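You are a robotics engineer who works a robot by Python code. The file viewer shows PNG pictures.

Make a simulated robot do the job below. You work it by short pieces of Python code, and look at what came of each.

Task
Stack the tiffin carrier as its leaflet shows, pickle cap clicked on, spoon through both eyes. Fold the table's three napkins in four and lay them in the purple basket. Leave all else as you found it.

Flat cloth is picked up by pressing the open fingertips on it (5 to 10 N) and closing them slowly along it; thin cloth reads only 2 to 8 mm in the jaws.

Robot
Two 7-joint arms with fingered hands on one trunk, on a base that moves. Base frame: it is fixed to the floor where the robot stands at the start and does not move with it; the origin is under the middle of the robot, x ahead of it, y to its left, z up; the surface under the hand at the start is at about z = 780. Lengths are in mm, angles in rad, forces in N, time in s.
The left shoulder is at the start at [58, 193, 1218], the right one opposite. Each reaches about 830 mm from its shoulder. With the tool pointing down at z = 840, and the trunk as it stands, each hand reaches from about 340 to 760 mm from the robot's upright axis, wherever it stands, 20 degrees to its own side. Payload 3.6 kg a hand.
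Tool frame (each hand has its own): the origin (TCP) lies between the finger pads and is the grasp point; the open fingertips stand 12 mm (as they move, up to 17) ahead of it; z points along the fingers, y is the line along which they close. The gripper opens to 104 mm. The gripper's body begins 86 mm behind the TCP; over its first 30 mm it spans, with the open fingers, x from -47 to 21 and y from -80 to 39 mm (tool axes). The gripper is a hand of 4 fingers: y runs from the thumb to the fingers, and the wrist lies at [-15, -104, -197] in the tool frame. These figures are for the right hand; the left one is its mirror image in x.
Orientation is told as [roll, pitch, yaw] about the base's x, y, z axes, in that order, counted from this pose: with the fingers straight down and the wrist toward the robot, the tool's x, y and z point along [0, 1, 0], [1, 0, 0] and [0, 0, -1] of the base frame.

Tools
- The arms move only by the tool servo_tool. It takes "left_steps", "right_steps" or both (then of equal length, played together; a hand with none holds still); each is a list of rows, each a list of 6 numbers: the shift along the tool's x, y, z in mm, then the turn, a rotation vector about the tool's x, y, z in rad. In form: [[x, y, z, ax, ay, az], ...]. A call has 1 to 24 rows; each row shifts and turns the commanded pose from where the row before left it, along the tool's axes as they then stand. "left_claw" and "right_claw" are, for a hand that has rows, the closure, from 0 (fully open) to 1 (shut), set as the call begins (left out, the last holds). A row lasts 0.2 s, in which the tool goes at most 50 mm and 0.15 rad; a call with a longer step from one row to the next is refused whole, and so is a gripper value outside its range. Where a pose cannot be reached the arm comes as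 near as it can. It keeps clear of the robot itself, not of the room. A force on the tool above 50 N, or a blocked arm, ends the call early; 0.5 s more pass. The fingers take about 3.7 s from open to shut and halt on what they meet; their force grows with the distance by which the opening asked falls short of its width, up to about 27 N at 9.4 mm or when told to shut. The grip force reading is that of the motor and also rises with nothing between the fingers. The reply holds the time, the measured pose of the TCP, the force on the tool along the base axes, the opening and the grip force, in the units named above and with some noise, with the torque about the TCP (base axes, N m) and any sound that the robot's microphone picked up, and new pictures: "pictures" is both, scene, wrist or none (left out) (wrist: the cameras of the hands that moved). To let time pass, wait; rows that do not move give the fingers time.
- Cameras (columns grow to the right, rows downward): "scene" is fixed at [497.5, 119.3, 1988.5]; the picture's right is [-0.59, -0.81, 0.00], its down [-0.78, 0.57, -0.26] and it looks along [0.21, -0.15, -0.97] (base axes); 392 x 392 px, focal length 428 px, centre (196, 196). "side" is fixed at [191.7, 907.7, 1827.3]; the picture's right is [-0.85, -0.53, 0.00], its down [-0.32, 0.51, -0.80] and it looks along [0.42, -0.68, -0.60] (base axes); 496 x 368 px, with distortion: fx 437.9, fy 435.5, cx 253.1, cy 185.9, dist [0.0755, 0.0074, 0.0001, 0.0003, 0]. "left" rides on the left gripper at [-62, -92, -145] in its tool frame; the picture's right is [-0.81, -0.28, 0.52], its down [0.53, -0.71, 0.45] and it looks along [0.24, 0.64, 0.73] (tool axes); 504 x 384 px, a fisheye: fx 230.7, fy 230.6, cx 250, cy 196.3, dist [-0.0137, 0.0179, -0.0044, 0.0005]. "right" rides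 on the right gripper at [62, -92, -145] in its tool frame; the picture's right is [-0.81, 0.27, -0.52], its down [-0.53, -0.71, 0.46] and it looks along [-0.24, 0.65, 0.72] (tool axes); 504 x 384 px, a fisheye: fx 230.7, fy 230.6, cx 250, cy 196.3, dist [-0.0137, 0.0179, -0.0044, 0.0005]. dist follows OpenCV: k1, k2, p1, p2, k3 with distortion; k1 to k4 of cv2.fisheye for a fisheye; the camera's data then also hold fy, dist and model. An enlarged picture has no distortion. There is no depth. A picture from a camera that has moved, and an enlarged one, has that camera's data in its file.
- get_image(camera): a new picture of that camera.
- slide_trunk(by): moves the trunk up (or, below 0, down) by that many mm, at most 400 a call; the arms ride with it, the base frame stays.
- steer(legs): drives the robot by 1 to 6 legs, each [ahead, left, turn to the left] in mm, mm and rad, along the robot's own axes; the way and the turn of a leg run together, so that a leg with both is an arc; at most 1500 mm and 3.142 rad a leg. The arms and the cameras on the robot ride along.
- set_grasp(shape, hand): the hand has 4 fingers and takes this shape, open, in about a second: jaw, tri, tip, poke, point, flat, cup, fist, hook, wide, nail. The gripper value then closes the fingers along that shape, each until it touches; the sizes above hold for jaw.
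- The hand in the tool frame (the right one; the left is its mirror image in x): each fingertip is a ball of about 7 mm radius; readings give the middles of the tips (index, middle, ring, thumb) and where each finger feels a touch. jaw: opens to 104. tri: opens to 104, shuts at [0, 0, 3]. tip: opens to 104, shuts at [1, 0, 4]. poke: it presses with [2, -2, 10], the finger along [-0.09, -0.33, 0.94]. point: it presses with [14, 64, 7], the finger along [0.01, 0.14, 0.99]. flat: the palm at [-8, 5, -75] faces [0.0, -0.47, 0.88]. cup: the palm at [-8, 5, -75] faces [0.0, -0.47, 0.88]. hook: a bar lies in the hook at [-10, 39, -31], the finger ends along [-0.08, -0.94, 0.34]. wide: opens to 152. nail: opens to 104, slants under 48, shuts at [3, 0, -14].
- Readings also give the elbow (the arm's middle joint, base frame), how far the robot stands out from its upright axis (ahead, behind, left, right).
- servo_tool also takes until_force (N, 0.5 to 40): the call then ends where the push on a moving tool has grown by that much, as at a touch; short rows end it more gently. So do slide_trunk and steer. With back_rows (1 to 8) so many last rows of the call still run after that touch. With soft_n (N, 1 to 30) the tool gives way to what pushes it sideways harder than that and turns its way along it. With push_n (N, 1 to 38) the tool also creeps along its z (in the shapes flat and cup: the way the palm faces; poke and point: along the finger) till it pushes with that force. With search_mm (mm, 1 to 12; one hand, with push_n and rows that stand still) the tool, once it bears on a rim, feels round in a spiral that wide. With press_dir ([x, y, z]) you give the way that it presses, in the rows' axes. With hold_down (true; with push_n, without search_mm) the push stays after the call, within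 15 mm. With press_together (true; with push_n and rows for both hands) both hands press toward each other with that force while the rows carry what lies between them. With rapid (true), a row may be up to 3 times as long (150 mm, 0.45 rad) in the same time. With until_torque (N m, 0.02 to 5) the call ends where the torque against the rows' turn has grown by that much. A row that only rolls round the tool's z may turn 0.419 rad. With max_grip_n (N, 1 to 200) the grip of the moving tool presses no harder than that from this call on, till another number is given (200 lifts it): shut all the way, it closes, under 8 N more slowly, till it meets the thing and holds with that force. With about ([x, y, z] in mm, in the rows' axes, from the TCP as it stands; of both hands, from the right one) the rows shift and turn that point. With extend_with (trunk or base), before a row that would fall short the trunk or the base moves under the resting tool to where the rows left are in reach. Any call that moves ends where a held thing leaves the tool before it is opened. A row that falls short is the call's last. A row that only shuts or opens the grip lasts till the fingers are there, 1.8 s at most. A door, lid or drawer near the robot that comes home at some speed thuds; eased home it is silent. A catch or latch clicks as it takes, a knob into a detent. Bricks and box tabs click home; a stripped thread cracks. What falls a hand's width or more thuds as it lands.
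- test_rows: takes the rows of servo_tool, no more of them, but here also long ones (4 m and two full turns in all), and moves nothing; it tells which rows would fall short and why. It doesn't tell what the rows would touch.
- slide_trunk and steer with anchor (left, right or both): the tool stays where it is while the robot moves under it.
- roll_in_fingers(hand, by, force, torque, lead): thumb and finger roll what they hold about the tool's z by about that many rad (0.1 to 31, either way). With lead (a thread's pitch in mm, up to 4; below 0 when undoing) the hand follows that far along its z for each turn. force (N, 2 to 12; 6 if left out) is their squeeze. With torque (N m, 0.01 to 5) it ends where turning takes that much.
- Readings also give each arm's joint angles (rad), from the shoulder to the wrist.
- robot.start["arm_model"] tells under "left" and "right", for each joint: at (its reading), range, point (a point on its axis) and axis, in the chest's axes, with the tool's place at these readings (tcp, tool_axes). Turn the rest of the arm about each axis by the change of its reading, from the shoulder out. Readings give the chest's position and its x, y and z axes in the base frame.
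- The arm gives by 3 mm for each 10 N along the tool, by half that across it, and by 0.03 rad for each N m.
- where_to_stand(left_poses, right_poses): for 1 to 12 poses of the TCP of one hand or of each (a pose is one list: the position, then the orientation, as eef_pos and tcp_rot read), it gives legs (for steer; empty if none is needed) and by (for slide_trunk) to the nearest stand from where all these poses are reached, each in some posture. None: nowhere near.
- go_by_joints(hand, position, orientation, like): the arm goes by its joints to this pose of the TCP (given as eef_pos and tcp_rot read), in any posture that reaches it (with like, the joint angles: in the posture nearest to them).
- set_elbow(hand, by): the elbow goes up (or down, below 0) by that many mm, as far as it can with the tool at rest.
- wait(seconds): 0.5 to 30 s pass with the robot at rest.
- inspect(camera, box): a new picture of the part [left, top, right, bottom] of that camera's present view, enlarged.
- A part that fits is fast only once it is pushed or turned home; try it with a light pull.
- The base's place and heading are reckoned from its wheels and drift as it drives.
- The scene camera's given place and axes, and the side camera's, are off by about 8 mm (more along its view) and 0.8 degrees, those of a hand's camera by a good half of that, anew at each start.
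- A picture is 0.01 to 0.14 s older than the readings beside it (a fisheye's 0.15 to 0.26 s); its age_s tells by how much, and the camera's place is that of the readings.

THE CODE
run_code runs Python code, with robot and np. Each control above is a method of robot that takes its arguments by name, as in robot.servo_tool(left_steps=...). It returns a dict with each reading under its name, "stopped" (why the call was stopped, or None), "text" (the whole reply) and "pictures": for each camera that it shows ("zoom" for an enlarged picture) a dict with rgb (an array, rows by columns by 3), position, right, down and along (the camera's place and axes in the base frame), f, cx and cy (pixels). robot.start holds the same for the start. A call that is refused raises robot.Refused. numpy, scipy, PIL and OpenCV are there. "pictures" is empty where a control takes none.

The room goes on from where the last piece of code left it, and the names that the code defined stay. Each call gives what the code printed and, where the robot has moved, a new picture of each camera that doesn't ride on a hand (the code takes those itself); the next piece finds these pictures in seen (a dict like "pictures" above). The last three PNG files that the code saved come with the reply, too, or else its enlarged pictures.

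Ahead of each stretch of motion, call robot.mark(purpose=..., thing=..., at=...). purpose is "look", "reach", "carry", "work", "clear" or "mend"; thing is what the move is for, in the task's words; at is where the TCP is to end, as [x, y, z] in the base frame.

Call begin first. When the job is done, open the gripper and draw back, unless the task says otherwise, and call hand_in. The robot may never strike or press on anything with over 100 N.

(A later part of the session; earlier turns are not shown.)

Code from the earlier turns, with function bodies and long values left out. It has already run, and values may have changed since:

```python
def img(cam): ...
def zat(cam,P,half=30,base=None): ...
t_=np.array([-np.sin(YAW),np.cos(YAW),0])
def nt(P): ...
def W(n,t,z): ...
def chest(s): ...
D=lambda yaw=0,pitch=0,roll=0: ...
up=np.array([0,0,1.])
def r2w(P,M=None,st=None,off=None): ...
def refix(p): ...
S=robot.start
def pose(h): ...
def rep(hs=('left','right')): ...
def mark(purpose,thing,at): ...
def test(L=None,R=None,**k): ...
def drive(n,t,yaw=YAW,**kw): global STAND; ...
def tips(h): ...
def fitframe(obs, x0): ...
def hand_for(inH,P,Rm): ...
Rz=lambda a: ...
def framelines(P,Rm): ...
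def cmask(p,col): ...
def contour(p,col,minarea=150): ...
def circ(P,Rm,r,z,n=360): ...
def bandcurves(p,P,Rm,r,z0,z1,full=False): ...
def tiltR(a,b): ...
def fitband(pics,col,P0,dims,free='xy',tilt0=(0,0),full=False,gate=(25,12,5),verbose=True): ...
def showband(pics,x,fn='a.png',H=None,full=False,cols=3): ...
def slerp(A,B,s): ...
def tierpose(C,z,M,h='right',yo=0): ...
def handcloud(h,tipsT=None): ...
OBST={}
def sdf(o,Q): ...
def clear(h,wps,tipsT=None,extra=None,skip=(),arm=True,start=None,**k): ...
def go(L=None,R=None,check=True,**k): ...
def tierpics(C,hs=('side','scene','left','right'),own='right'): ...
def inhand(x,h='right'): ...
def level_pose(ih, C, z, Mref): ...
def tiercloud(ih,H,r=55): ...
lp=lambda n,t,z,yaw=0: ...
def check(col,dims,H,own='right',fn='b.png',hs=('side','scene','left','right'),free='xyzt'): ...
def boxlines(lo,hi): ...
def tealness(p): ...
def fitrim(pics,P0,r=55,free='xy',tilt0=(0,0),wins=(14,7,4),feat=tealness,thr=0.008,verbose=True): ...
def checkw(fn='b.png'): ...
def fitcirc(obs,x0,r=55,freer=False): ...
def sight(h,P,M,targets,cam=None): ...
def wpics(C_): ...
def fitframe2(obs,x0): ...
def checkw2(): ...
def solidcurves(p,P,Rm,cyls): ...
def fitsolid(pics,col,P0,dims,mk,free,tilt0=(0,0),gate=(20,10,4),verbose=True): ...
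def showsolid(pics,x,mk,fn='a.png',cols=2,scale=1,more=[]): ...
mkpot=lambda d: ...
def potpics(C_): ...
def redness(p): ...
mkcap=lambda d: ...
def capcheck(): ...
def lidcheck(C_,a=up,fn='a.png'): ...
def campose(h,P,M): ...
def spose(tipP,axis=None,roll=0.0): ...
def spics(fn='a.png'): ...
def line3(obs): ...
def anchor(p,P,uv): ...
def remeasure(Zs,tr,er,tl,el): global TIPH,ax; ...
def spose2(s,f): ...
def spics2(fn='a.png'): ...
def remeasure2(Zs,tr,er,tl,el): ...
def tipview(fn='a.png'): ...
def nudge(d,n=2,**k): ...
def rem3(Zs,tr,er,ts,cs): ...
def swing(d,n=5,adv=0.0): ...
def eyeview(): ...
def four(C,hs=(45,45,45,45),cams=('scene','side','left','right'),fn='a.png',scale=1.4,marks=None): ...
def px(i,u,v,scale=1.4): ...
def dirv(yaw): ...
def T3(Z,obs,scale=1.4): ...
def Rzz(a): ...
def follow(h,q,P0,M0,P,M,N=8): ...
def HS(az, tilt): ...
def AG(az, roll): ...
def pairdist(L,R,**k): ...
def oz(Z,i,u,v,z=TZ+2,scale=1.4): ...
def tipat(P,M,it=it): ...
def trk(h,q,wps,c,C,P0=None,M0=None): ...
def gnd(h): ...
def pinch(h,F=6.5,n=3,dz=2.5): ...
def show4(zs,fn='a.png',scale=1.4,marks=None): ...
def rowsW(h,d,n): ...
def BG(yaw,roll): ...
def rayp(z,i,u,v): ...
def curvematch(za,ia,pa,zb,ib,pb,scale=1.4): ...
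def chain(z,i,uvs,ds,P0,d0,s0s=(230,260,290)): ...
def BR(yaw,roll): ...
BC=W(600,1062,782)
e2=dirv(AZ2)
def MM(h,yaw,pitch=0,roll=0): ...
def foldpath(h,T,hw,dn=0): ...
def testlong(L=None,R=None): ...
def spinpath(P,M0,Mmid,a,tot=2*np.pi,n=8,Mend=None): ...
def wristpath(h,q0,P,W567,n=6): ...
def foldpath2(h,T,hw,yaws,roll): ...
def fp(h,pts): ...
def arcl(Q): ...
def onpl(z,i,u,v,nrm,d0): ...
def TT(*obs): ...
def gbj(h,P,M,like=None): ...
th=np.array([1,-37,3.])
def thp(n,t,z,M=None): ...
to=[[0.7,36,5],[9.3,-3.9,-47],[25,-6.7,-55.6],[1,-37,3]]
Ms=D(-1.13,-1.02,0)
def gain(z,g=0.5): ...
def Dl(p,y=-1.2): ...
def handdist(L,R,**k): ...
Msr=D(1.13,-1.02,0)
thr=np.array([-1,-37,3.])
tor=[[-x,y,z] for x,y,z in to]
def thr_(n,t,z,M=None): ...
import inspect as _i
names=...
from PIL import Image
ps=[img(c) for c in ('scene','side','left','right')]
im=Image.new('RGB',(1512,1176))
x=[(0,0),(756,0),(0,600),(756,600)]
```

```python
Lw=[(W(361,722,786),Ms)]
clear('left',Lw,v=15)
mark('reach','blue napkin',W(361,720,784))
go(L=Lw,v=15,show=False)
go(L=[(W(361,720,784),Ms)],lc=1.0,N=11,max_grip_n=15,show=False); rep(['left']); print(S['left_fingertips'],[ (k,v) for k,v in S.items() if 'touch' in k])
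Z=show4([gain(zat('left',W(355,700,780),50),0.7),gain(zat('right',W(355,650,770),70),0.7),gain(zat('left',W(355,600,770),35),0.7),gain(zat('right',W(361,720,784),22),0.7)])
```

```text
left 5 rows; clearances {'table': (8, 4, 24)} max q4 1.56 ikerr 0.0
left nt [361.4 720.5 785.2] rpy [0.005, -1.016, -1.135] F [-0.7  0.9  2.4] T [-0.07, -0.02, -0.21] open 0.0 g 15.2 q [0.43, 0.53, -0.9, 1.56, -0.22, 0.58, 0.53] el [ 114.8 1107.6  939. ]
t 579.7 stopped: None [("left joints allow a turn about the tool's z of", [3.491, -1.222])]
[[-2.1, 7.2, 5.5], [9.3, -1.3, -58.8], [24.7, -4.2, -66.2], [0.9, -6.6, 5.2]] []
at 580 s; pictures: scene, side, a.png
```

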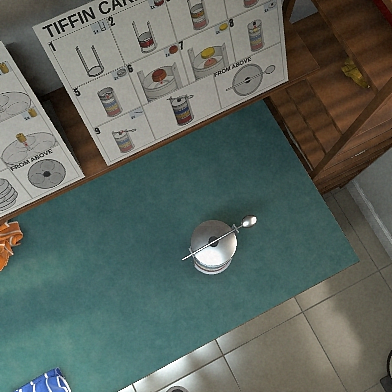

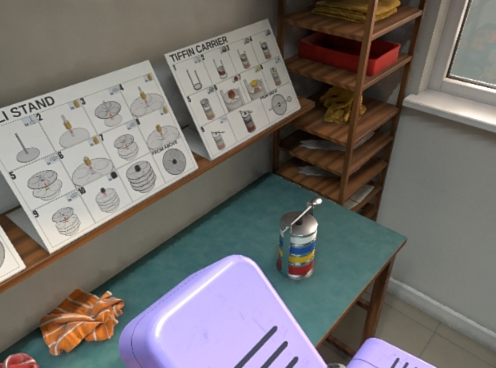

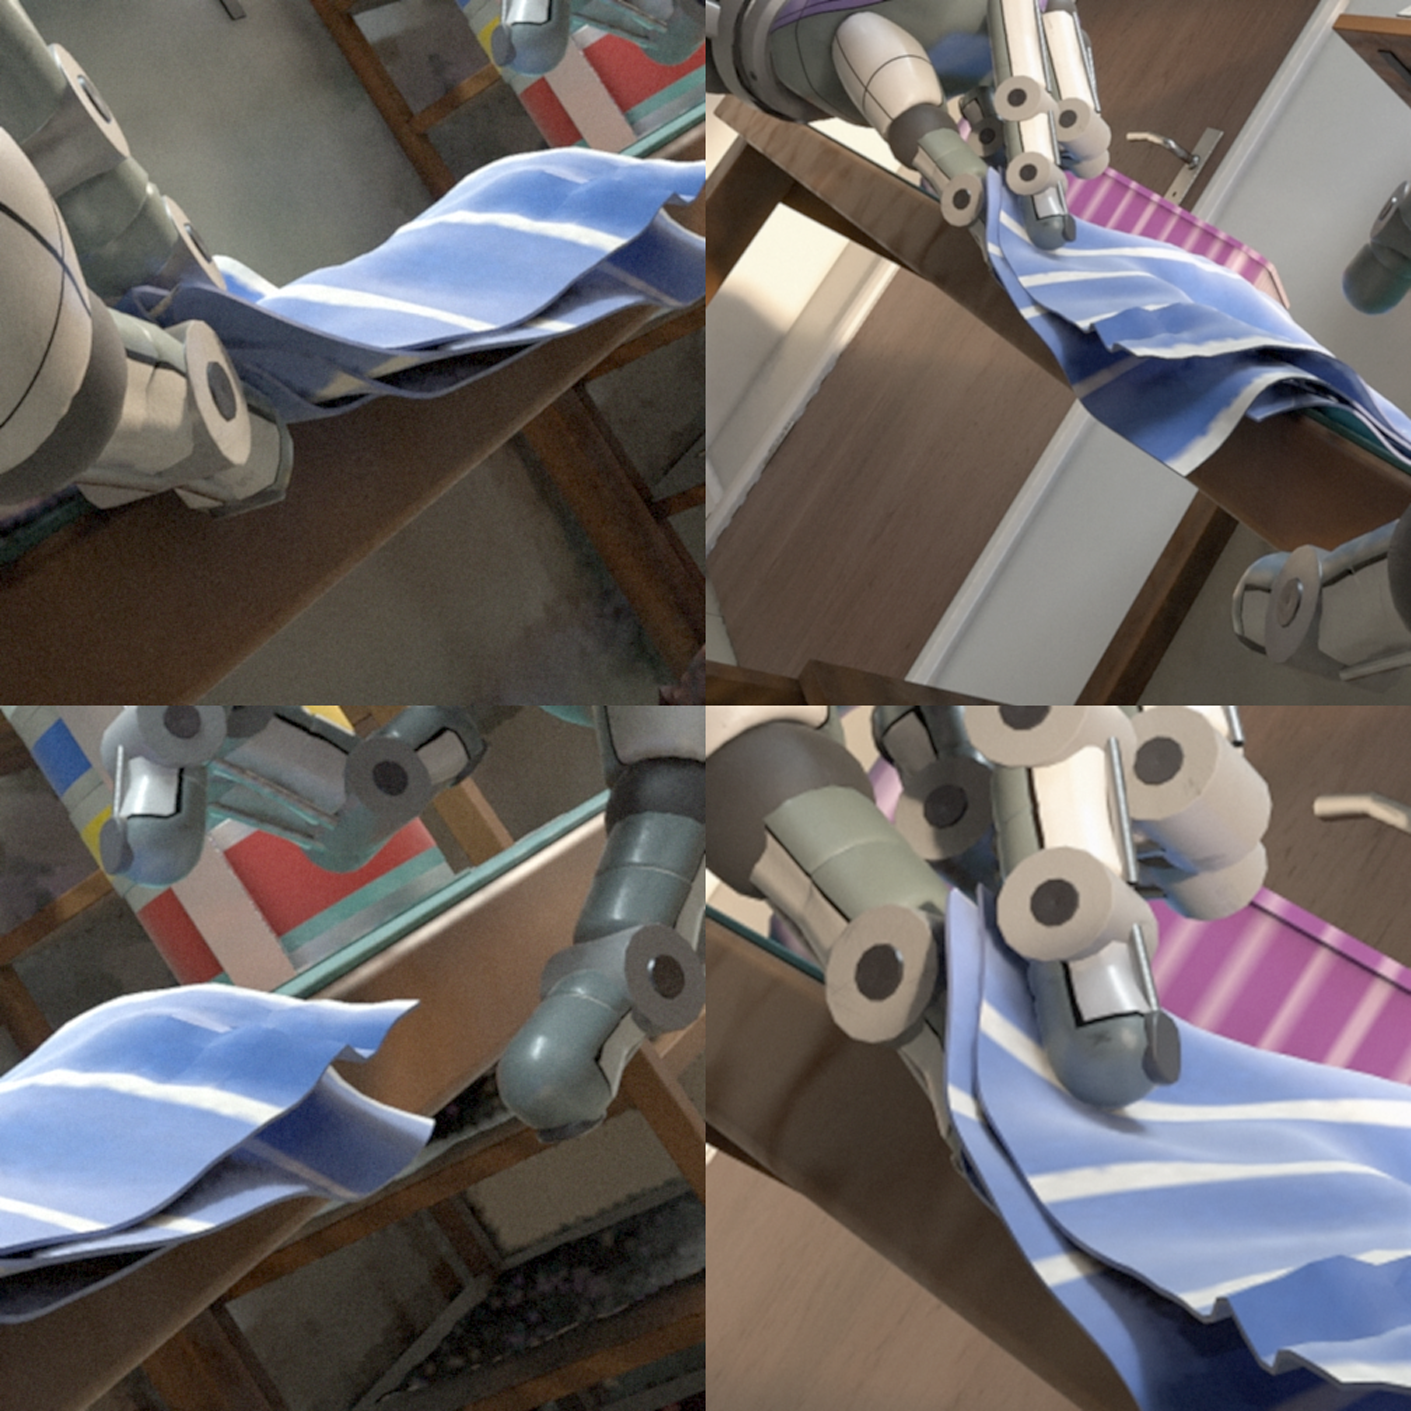

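```python
mark('work','blue napkin',W(346,746,788))
go(L=[(W(346,746,788),Ms)],v=8,show=False); rep(['left'])
Z=show4([gain(zat('left',W(345,680,775),55),0.7),gain(zat('right',W(345,660,770),70),0.7),gain(zat('left',W(345,620,765),32),0.7),gain(zat('right',W(345,620,760),35),0.7)])
```

```text
left nt [345.9 745.7 786.9] rpy [-0.009, -1.021, -1.123] F [ 0.9  0.7 -0.6] T [-0.1, -0.02, -0.2] open 0.0 g 14.9 q [0.37, 0.6, -0.87, 1.6, -0.19, 0.62, 0.52] el [  99.8 1126.6  949. ]
t 581.2 stopped: None [("left joints allow a turn about the tool's z of", [3.491, -1.222])]
at 581 s; pictures: scene, side, a.png
```

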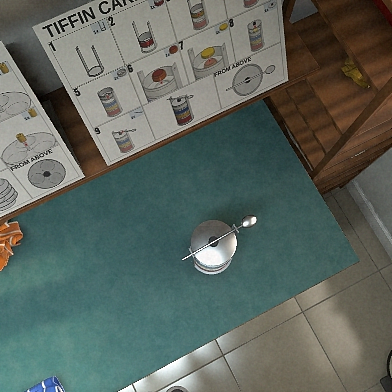

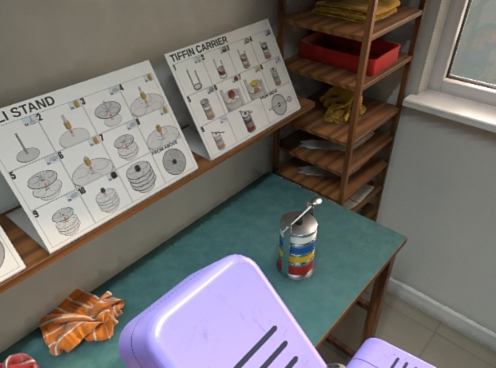

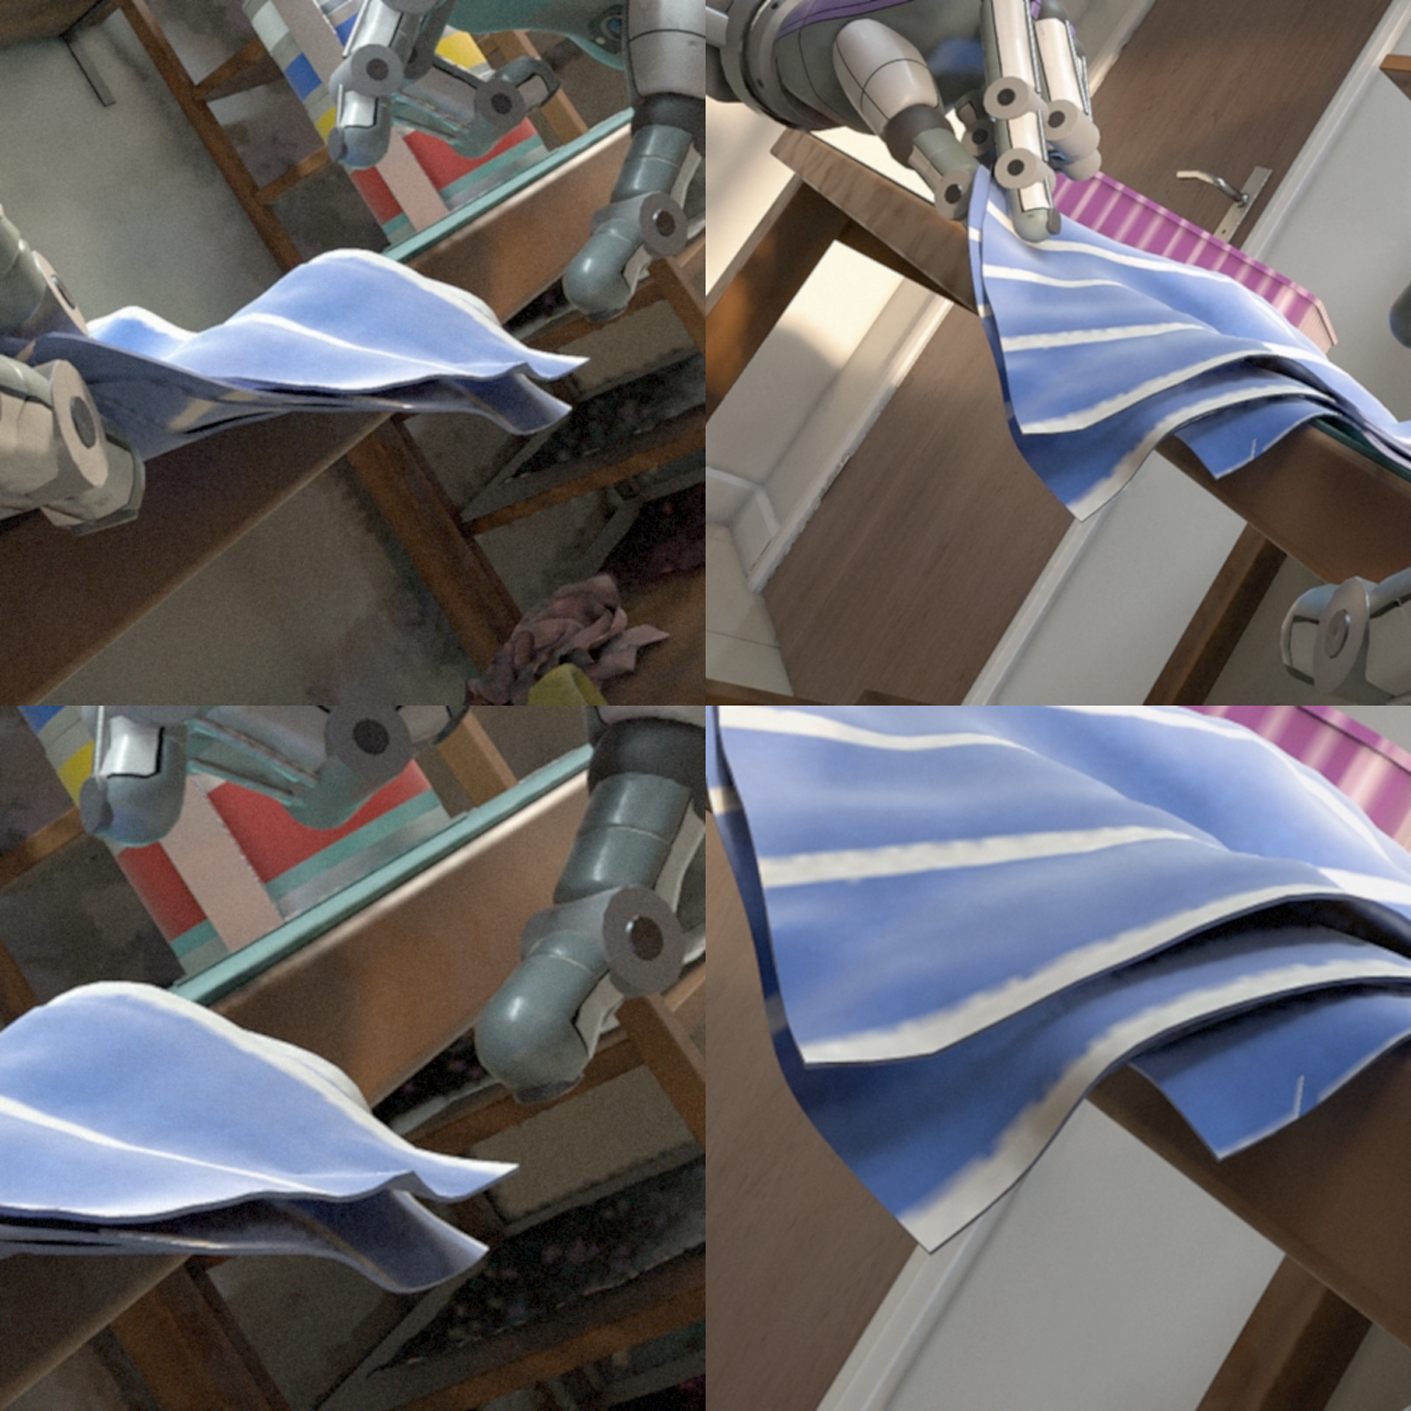

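```python
T3(Z,{2:(518,1165),3:(806,1062)})
T3(Z,{2:(488,1248),3:(931,1252)})
for t in (605,610,615): print(nt(onpl(Z[3],3,1219,1160,t_,W(0,t,0)@t_)))
T3(Z,{2:(400,1290),3:(790,1085)})
print(nt(Z[3]['position']),nt(Z[2]['position']))
```

```text
[326.1 632.3 744.3] [0.0, 0.0]
[341.8 618.6 734.6] [0.1, 0.1]
[356.9 605.  756.6]
[360.9 610.  756.1]
[365.  615.  755.5]
[336.8 651.5 739.3] [1.0, 1.0]
[216.9 433.1 775.9] [209.3 883.8 784.7]
at 581 s; pictures: none, as the robot has not moved
```

```python
t=643
Rw=[thr_(360,590,738),thr_(367,t,734),thr_(367,t,741),thr_(362,t,746),thr_(357,t,752),thr_(354,t,760),thr_(354,t,767),thr_(359,t,771)]
clear('right',Rw,v=12); test(R=Rw,v=12)
for P,M in Rw: print(nt(P),nt(P+M@np.array(tor[0])))
handdist([pose('left')],Rw,v=12)
```

```text
right 14 rows; clearances {'table': (3, 10, 24)} max q4 1.54 ikerr 0.0
14 rows every row is in reach
right fingertips at the last pose, as now bent (base frame): [[479.0, 610.0, 832.0], [450.0, 552.0, 825.0], [458.0, 536.0, 827.0], [458.0, 579.0, 772.0]]
[366.3 605.6 771.1] [376.8 626.2 799.2]
[373.3 658.6 767.1] [383.8 679.2 795.2]
[373.3 658.6 774.1] [383.8 679.2 802.2]
[368.3 658.6 779.1] [378.8 679.2 807.2]
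[363.3 658.6 785.1] [373.8 679.2 813.2]
[360.3 658.6 793.1] [370.8 679.2 821.2]
[360.3 658.6 800.1] [370.8 679.2 828.2]
[365.3 658.6 804.1] [375.8 679.2 832.2]
hand gap [134, 123, 113, 103, 93, 82, 72, 63, 54, 50, 50, 52, 57, 59]
at 581 s; pictures: scene, side
```

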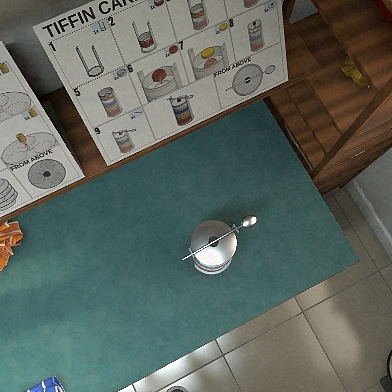

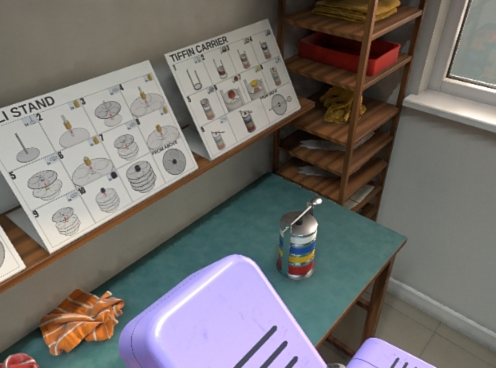

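```python
thr0=thr.copy(); thr=np.array([-1,-43.,2.7])
Rw=[thr_(360,590,738),thr_(367,t,734),thr_(367,t,741),thr_(362,t,746),thr_(357,t,752),thr_(354,t,760),thr_(354,t,767),thr_(359,t,771)]
thr=thr0
mark('reach','blue napkin',W(359,t+1,783))
go(R=Rw,v=12,rc=1-68/104,until_force=None,show=False) if False else go(R=Rw,v=12,rc=1-68/104,show=False)
rep(['right']); print(S['right_fingertips'],nt(tips('right')[3]))
Z=show4([gain(zat('left',W(345,680,775),55),0.7),gain(zat('right',W(345,660,770),70),0.7),gain(zat('left',W(350,640,770),32),0.7),gain(zat('right',W(350,640,770),40),0.7)])
```

```text
right nt [367.6 661.4 809.3] rpy [0.005, -1.023, 1.127] F [-0.2 -0.1  0.3] T [-0.06, 0.02, -0.02] open 67.2 g 0.2 q [0.14, 0.58, -0.22, 1.56, 2.45, -1.04, -2.09] el [ 34.3 421.9 956. ]
t 584.4 stopped: None [("right joints allow a turn about the tool's z of", [1.92, -1.92])]
[[0.3, 41.2, 4.4], [-9.2, -4.0, -46.4], [-25.8, -7.5, -56.1], [0.0, -42.5, 2.9]] [359.1 643.7 771.5]
at 584 s; pictures: scene, side, a.png
```

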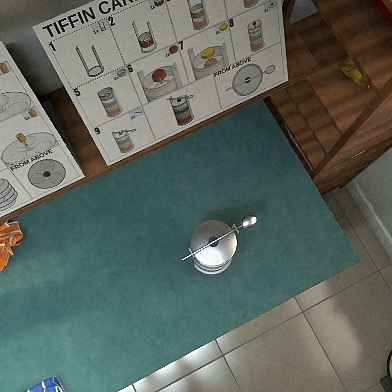

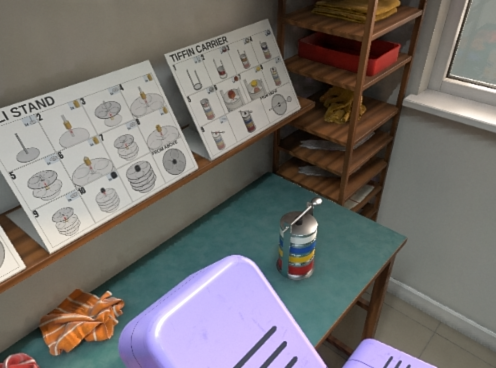

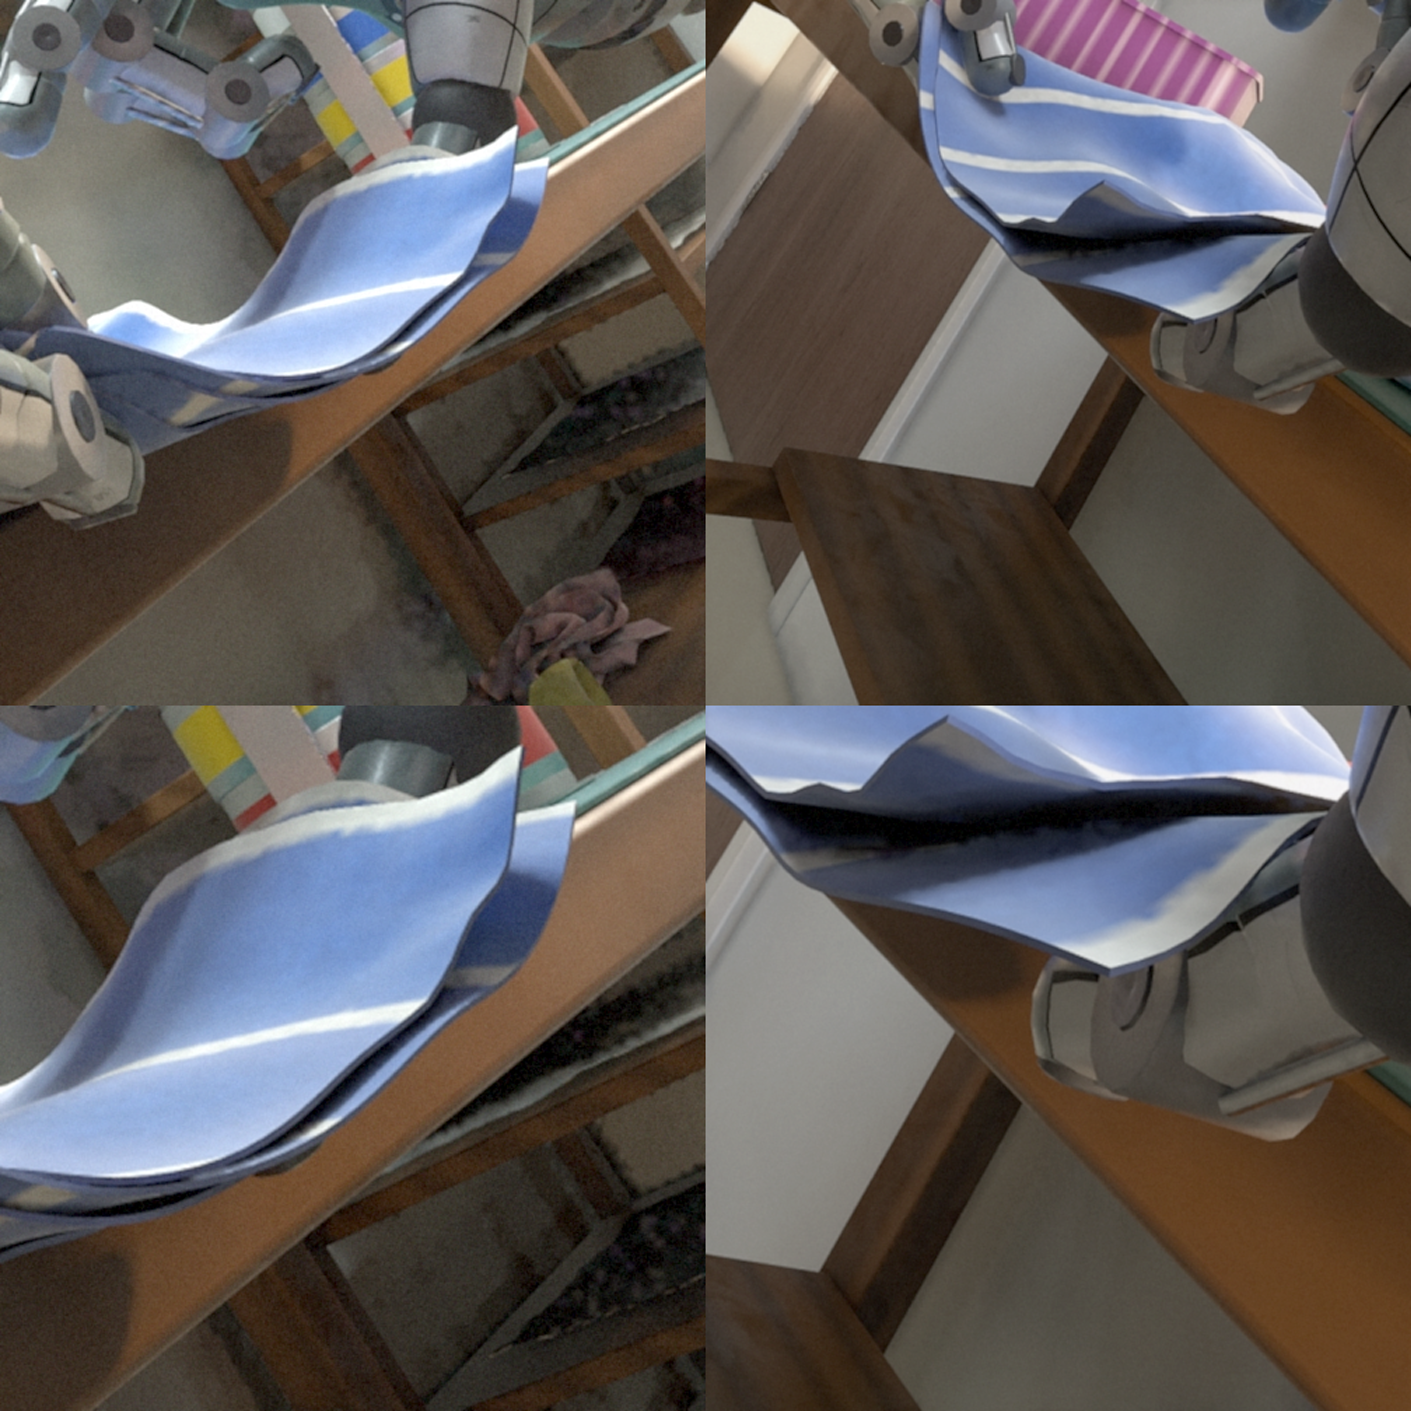

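```python
T3(Z,{2:(520,745),3:(947,715)}); T3(Z,{2:(573,802),3:(1110,970)})
go(R=[(W(359,643,784),Msr)],rc=1.0,N=13,max_grip_n=15,show=False); rep()
Z=show4([gain(zat('left',W(345,680,775),55),0.7),gain(zat('right',W(345,660,770),70),0.7),gain(zat('left',W(350,640,780),32),0.7),gain(zat('right',W(350,640,780),40),0.7)])
```

```text
[312.7 633.8 790.3] [1.1, 1.1]
[320.1 612.4 781.7] [1.2, 1.2]
left nt [345.8 744.1 787.4] rpy [-0.009, -1.024, -1.123] F [ 0.5 -2.6  0.2] T [-0.08, -0.01, -0.2] open 0.0 g 15.0 q [0.38, 0.59, -0.87, 1.6, -0.2, 0.62, 0.52] el [  99.8 1126.6  947. ]
right nt [358.2 644.5 784.4] rpy [-0.002, -1.023, 1.129] F [-0.8  3.7  2.7] T [-0.01, 0.01, -0.02] open 0.0 g 15.1 q [0.15, 0.55, -0.2, 1.44, 2.46, -1.14, -2.15] el [ 34.4 428.  952. ]
t 590.3 stopped: None [("right joints allow a turn about the tool's z of", [2.094, -1.745])]
at 591 s; pictures: scene, side, a.png
```

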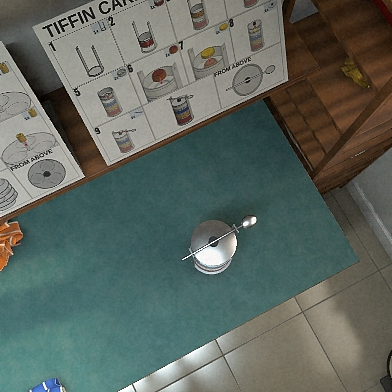

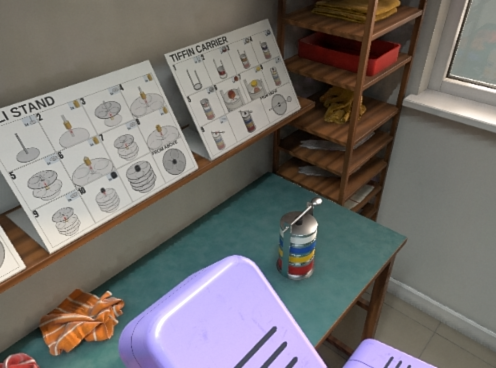

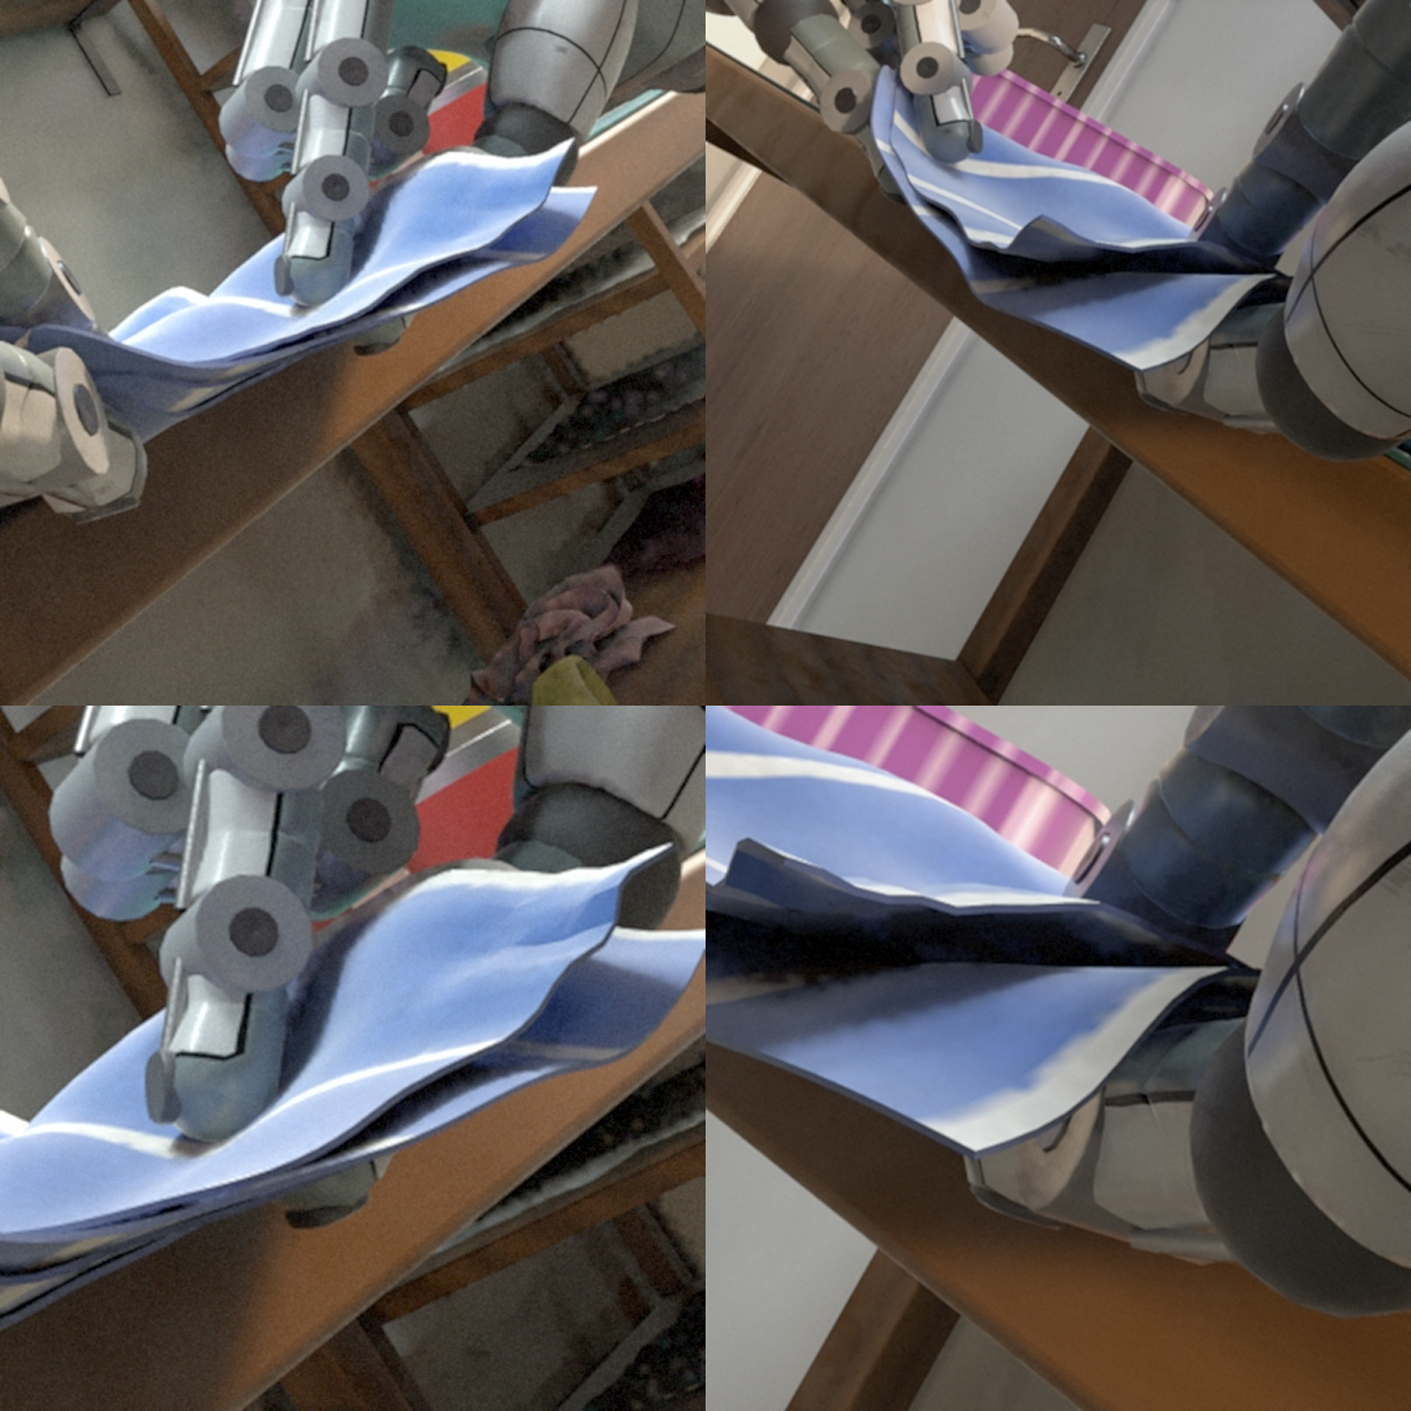

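```python
def pair(C,az,d,yw,p,rl=0.0):
    s=dirv(az+np.pi/2)
    return (C+s*d/2,D(az-yw,p,-rl)),(C-s*d/2,D(az+yw,p,rl))
def unz(ps): return [a for a,b in ps],[b for a,b in ps]
lift=[pair(W(356,694,815),0.1,98,1.08,-0.92),pair(W(385,694,870),0.05,96,0.95,-0.65),pair(W(420,694,930),0,95,0.8,-0.35),pair(W(430,694,1005),0,94,0.75,-0.15)]
s2=dirv(0.73+np.pi/2)
def bk(e,z,p,d=94,yw=0.72,s=5): return pair(BC*[1,1,0]+e2*e+s2*s+up*z,0.73,d,yw,p)
over=[bk(70,1005,-0.05),bk(78,935,0.0)]
lay=[bk(72,915,-0.05),bk(35,898,-0.2),bk(-10,868,-0.35),bk(-46,826,-0.42)]
print(nt(BC),S['stands out'])
stand=np.array([150,880.]); sh=W(stand[0],stand[1],0)-W(18,778,0)
L,R=unz(lift+[((a[0]-sh,a[1]),(b[0]-sh,b[1])) for a,b in over+lay])
testlong(L,R)
c_,C_=r2w(*chest(S))
for h,x in (('left',L),('right',R)): trk(h,np.array(S[h+'_joint angles']),[(str(i),P,M) for i,(P,M) in enumerate(x)],c_,C_)
handdist(*unz(lift+over+lay),v=60,w=0.2)
```

```text
[ 600. 1062.  782.] [370.0, 260.0, 430.0, 430.0]
every row is in reach
left 0 0.0 [0.26, 0.61, -0.79, 1.86, -0.19, 0.29, 0.47] el [  55. 1131.  952.] wr [241. 934. 851.]
left 1 0.0 [0.54, 0.73, -0.96, 2.2, -0.02, -0.38, 0.55] el [ 123. 1160.  975.] wr [268. 910. 964.]
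left 2 0.0 [0.93, 0.63, -1.01, 2.32, 0.35, -1.05, 0.55] el [ 222. 1132.  996.] wr [ 315.  871. 1079.]
left 3 0.0 [1.24, 0.47, -0.94, 2.3, 0.67, -1.51, 0.62] el [ 301. 1088. 1037.] wr [ 343.  842. 1184.]
left 4 0.0 [0.97, 1.17, -0.48, 2.26, 0.85, -1.4, 0.84] el [ 168. 1250. 1118.] wr [ 371. 1059. 1197.]
left 5 0.0 [0.86, 1.13, -0.56, 2.15, 0.74, -1.27, 0.81] el [ 162. 1244. 1096.] wr [ 387. 1065. 1132.]
left 6 0.0 [0.77, 1.13, -0.56, 2.17, 0.63, -1.19, 0.87] el [ 150. 1245. 1091.] wr [ 373. 1061. 1107.]
left 7 0.0 [0.55, 1.15, -0.56, 2.33, 0.27, -1.11, 1.08] el [ 120. 1247. 1081.] wr [ 318. 1036. 1071.]
left 8 0.0 [0.31, 1.05, -0.6, 2.39, -0.21, -1.07, 1.25] el [  83. 1232. 1049.] wr [ 260. 1005. 1017.]
left 9 0.0 [0.17, 0.92, -0.67, 2.31, -0.55, -1.0, 1.35] el [  50. 1207. 1016.] wr [223. 981. 963.]
right 0 0.0 [0.13, 0.68, -0.22, 1.64, 2.4, -1.0, -1.99] el [ 32. 394. 973.] wr [291. 436. 851.]
right 1 0.0 [0.15, 1.03, -0.36, 2.08, 2.17, -0.36, -1.48] el [  56.  321. 1049.] wr [291. 467. 964.]
right 2 0.0 [0.41, 1.0, -0.33, 2.35, 0.93, -0.76, 0.02] el [ 101.  326. 1044.] wr [ 315.  517. 1079.]
right 3 0.0 [0.87, 0.93, -0.41, 2.39, 1.05, -1.29, 0.25] el [ 185.  340. 1056.] wr [ 343.  546. 1184.]
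right 4 0.0 [1.58, -0.16, -0.89, 1.03, 1.15, -1.32, -0.53] el [ 361.  655. 1117.] wr [ 549.  860. 1197.]
right 5 0.0 [1.52, -0.22, -0.94, 0.85, 1.12, -1.22, -0.64] el [ 350.  674. 1103.] wr [ 557.  875. 1132.]
right 6 0.0 [1.45, -0.17, -0.93, 0.92, 1.12, -1.17, -0.66] el [ 345.  660. 1081.] wr [ 551.  862. 1107.]
right 7 0.0 [1.26, 0.01, -0.9, 1.24, 1.14, -1.1, -0.65] el [ 321.  604. 1027.] wr [ 520.  810. 1071.]
right 8 0.0 [1.06, 0.16, -0.85, 1.45, 1.21, -0.99, -0.76] el [277. 556. 982.] wr [ 484.  756. 1017.]
right 9 0.0 [0.91, 0.24, -0.82, 1.5, 1.3, -0.9, -0.93] el [238. 531. 958.] wr [456. 722. 963.]
hand gap [67, 66, 65, 56, 46, 35, 26, 24, 25, 26, 28, 29, 32, 34, 32, 30, 35, 43, 49, 51]
at 591 s; pictures: scene, side
```

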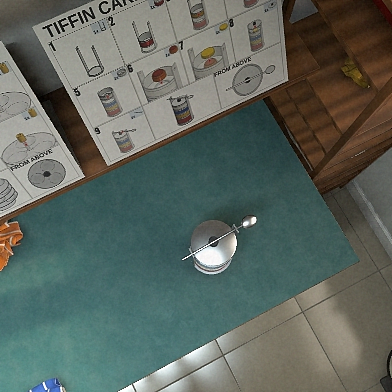

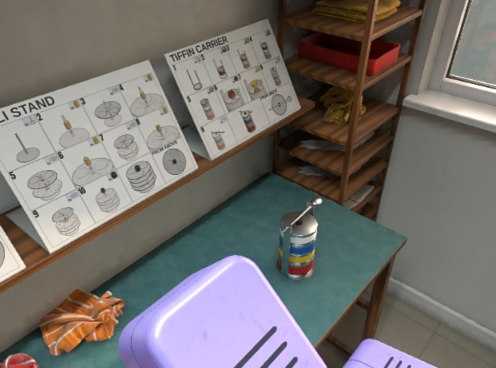

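```python
lift=[pair(W(358,694,815),0.1,96,1.08,-0.92),pair(W(390,694,865),0.05,93,0.98,-0.68),pair(W(430,696,920),0,92,0.85,-0.42),pair(W(450,700,1005),0,92,0.77,-0.2)]
L,R=unz(lift)
mark('carry','blue napkin',W(450,700,1005))
go(L,R,v=20,w=0.07)
Z=show4([gain(zat('left',W(450,700,940),90),0.7),gain(zat('right',W(450,700,940),90),0.7),zat('scene',W(450,700,940),60),zat('side',W(450,700,940),80)])
```

```text
left nt [ 449.2  744.  1005.5] rpy [-0.004, -0.204, -0.777] F [-0.6 -7.5  0.5] T [-0.16, 0.05, -0.04] open 0.0 g 15.0 q [1.35, 0.58, -1.05, 2.26, 0.71, -1.31, 0.65] el [ 320.9 1115.5 1069. ]
right nt [ 450.8  655.9 1003.2] rpy [0.003, -0.202, 0.771] F [0.6 7.7 0. ] T [0.09, -0.01, -0.06] open 0.0 g 15.5 q [0.81, 0.77, -0.31, 2.33, 1.02, -1.35, 0.11] el [ 191.4  372.8 1019. ]
t 595.2 stopped: None [("left joints allow a turn about the tool's z of", [3.84, -0.873]), ("right joints allow a turn about the tool's z of", [1.047, -3.665])]
at 596 s; pictures: scene, side, a.png
```

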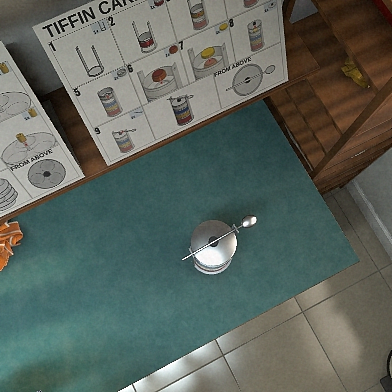

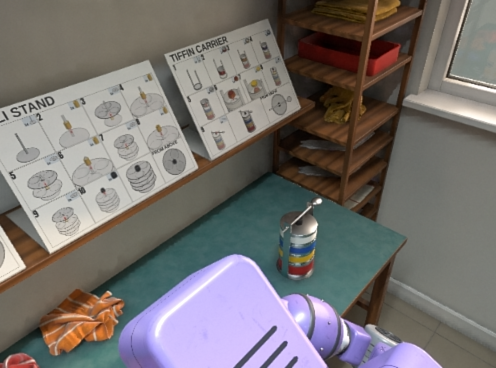

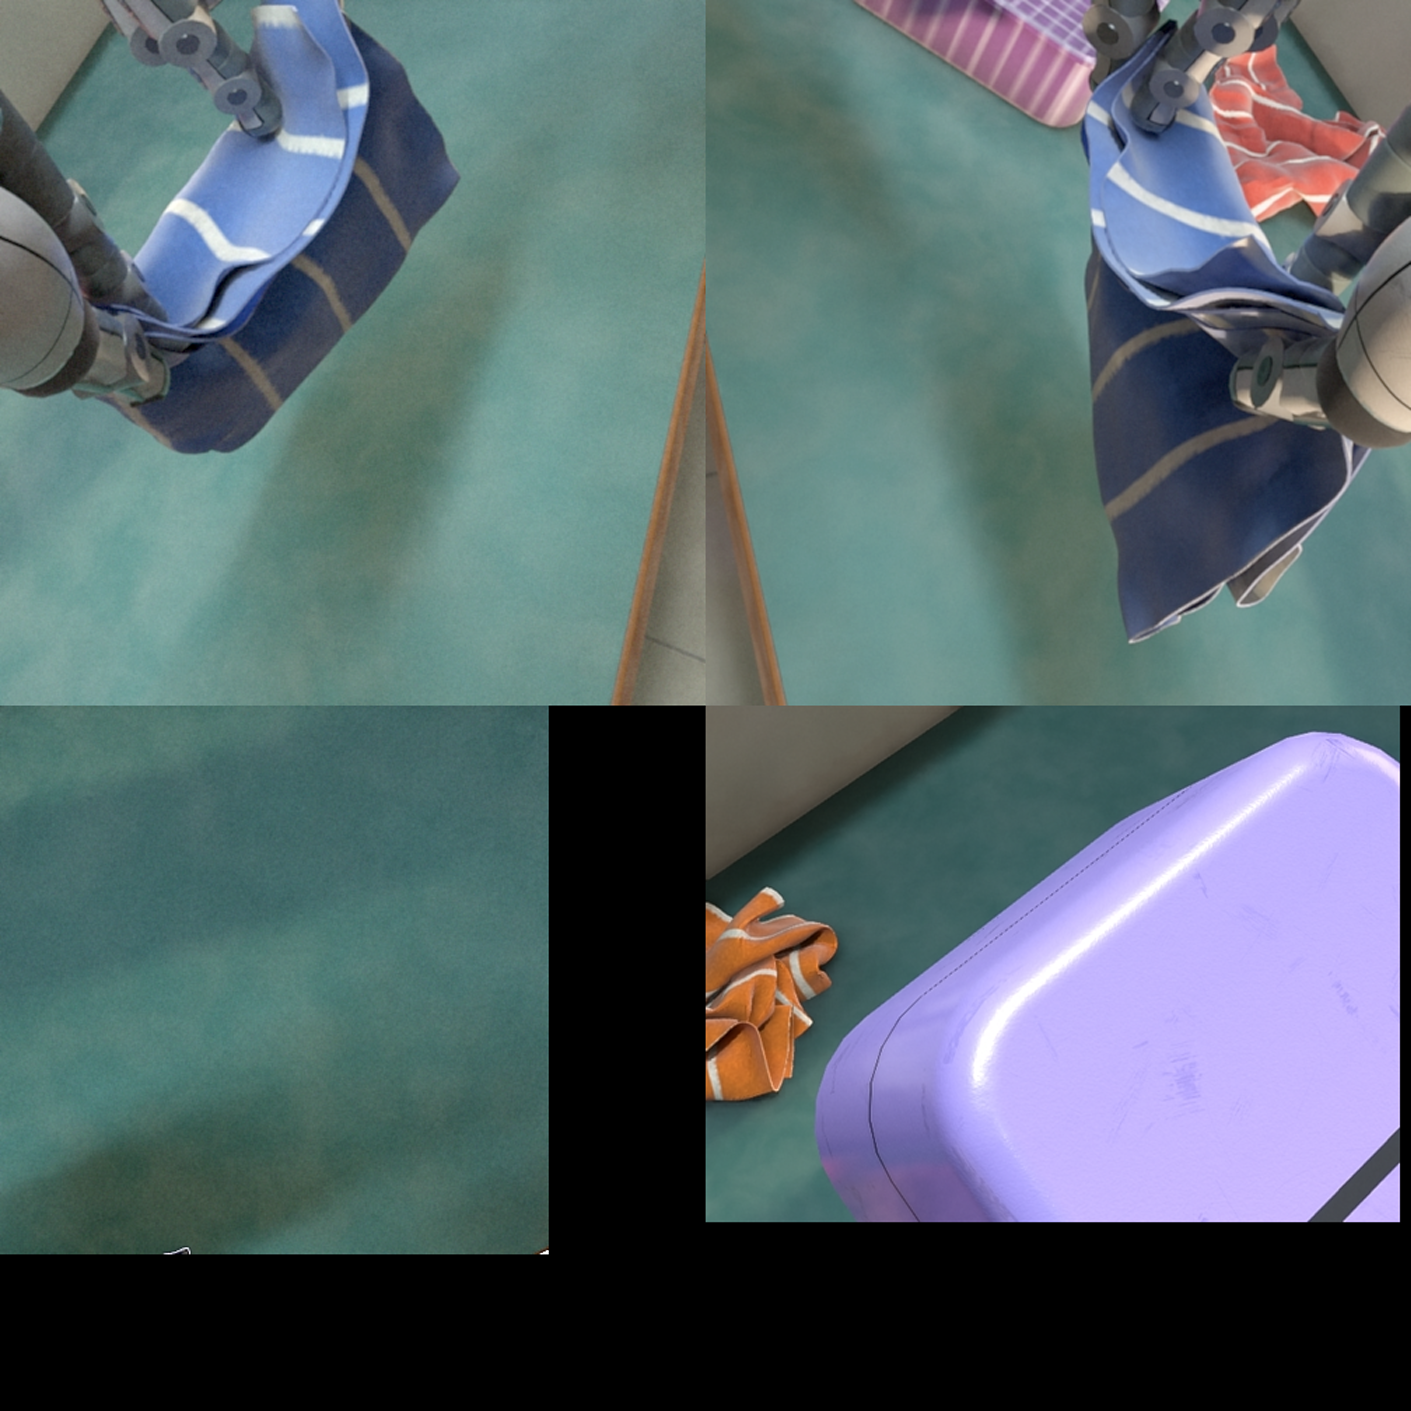

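```python
T3(Z,{0:(459,178),1:(1130,641)}); T3(Z,{0:(200,452),1:(1090,258)})
def bk(e,z,p,d=80,yw=0.83,s=5): return pair(BC*[1,1,0]+e2*e+s2*s+up*z,0.73,d,yw,p)
over=[bk(60,1005,-0.15),bk(70,935,-0.1)]
lay=[bk(66,915,-0.1),bk(30,898,-0.2),bk(-10,868,-0.35),bk(-46,826,-0.42)]
handdist(*unz([pair(W(455,720,1010),0,80,0.83,-0.2)]+over+lay),v=60,w=0.2)
def bclear(h,P,M,tipsT=None):
    hc=handcloud(h,tipsT); Q=hc[:,:3]@M.T+P-BC*[1,1,0]; a=np.abs(Q@e2); b=np.abs(Q@s2); m=np.maximum(a,b)
    wall=102+8*np.clip((Q[:,2]-782)/66,0,1); d=np.hypot(wall-m,np.maximum(Q[:,2]-850,0))-hc[:,3]
    return round(float(d.min())),int(d.argmin())
for a,b in over+lay: print(bclear('left',*a),bclear('right',*b))
def tipset(h,o): 
    s=1 if h=='left' else -1; return [[0.7*s,7+o/2,5],[9.3*s,-3.9,-50],[25*s,-6.7,-58],[s,-7-o/2,3]]
a,b=lay[-1]; print(bclear('left',*a,tipset('left',22)),bclear('right',*b,tipset('right',22)))
```

```text
[434.1 609.  902.2] [0.7, 0.7]
[492.4 747.3 894.6] [4.8, 4.8]
hand gap [28, 25, 24, 23, 23, 23, 24, 26, 22, 17, 19, 26, 33, 35]
(149, 0) (150, 0)
(79, 0) (81, 0)
(64, 0) (66, 0)
(64, 24) (70, 24)
(45, 28) (52, 28)
(14, 27) (17, 27)
(14, 27) (17, 27)
at 596 s; pictures: none, as the robot has not moved
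```

```python
def bk(e,z,p,d=80,yw=0.83,s=9): return pair(BC*[1,1,0]+e2*e+s2*s+up*z,0.73,d,yw,p)
a,b=bk(35,1010,-0.2)
L,R=unz([pair(W(456,730,1008),0.06,80,0.82,-0.2),((a[0]-sh,a[1]),(b[0]-sh,b[1]))])
handdist(L,R,v=30,w=0.08); clear('left',L,v=30,w=0.08); clear('right',R,v=30,w=0.08)
mark('carry','blue napkin',(a[0]+b[0])/2)
go(L,R,v=30,w=0.08)
drive(150,880)
Z=show4([gain(zat('left',BC,120),0.7),gain(zat('right',BC,120),0.7),gain(zat('left',BC+up*120,70),0.7),gain(zat('right',BC+up*120,70),0.7)],marks=[W(752,1052,848),W(594,909,848),W(450,1073,848),W(604,1214,848)])
```

```text
hand gap [31, 30, 28, 26, 24, 22, 21, 20, 19, 19, 20, 20, 21]
left 11 rows; clearances {} max q4 2.45 ikerr 0.0
right 13 rows; clearances {} max q4 2.31 ikerr 0.0
left nt [ 460.5 1022.6 1011.6] rpy [0.0, -0.202, -0.093] F [ 1.8 -3.   0.1] T [-0.08, -0.05, -0.02] open 0.0 g 14.6 q [1.05, 1.4, -0.74, 2.44, 0.71, -1.11, 1.04] el [ 153.5 1273.2 1176. ]
right nt [ 515.2  958.3 1008.1] rpy [0.003, -0.192, 1.553] F [-2.   3.   0.2] T [0.04, 0.02, -0.05] open 0.0 g 14.9 q [1.45, -0.02, -0.85, 1.3, 1.25, -1.3, -0.57] el [ 359.   609.5 1079.1]
t 598.6 stopped: None [("left joints allow a turn about the tool's z of", [4.014, -0.873]), ("right joints allow a turn about the tool's z of", [2.094, -0.873])]
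left nt [ 598.2 1120.4 1011.2] rpy [0.0, -0.202, -0.093] F [ 1.8 -2.5  0.6] T [-0.08, 0.04, -0.03] open 0.0 g 15.1 q [1.06, 1.4, -0.74, 2.44, 0.71, -1.11, 1.04] el [ 292.7 1369.1 1175. ]
right nt [ 652.4 1056.3 1007.7] rpy [0.002, -0.192, 1.553] F [-1.7  2.7  0.2] T [0.03, 0.01, -0.06] open 0.0 g 14.8 q [1.45, -0.02, -0.85, 1.31, 1.25, -1.3, -0.57] el [ 497.3  704.2 1078. ]
t 600.5 stopped: None []
base [157.  874.3   0. ] [297.0, 839.6, -0.175] [560.0, 260.0, 570.0, 260.0]
at 601 s; pictures: scene, side, a.png
```

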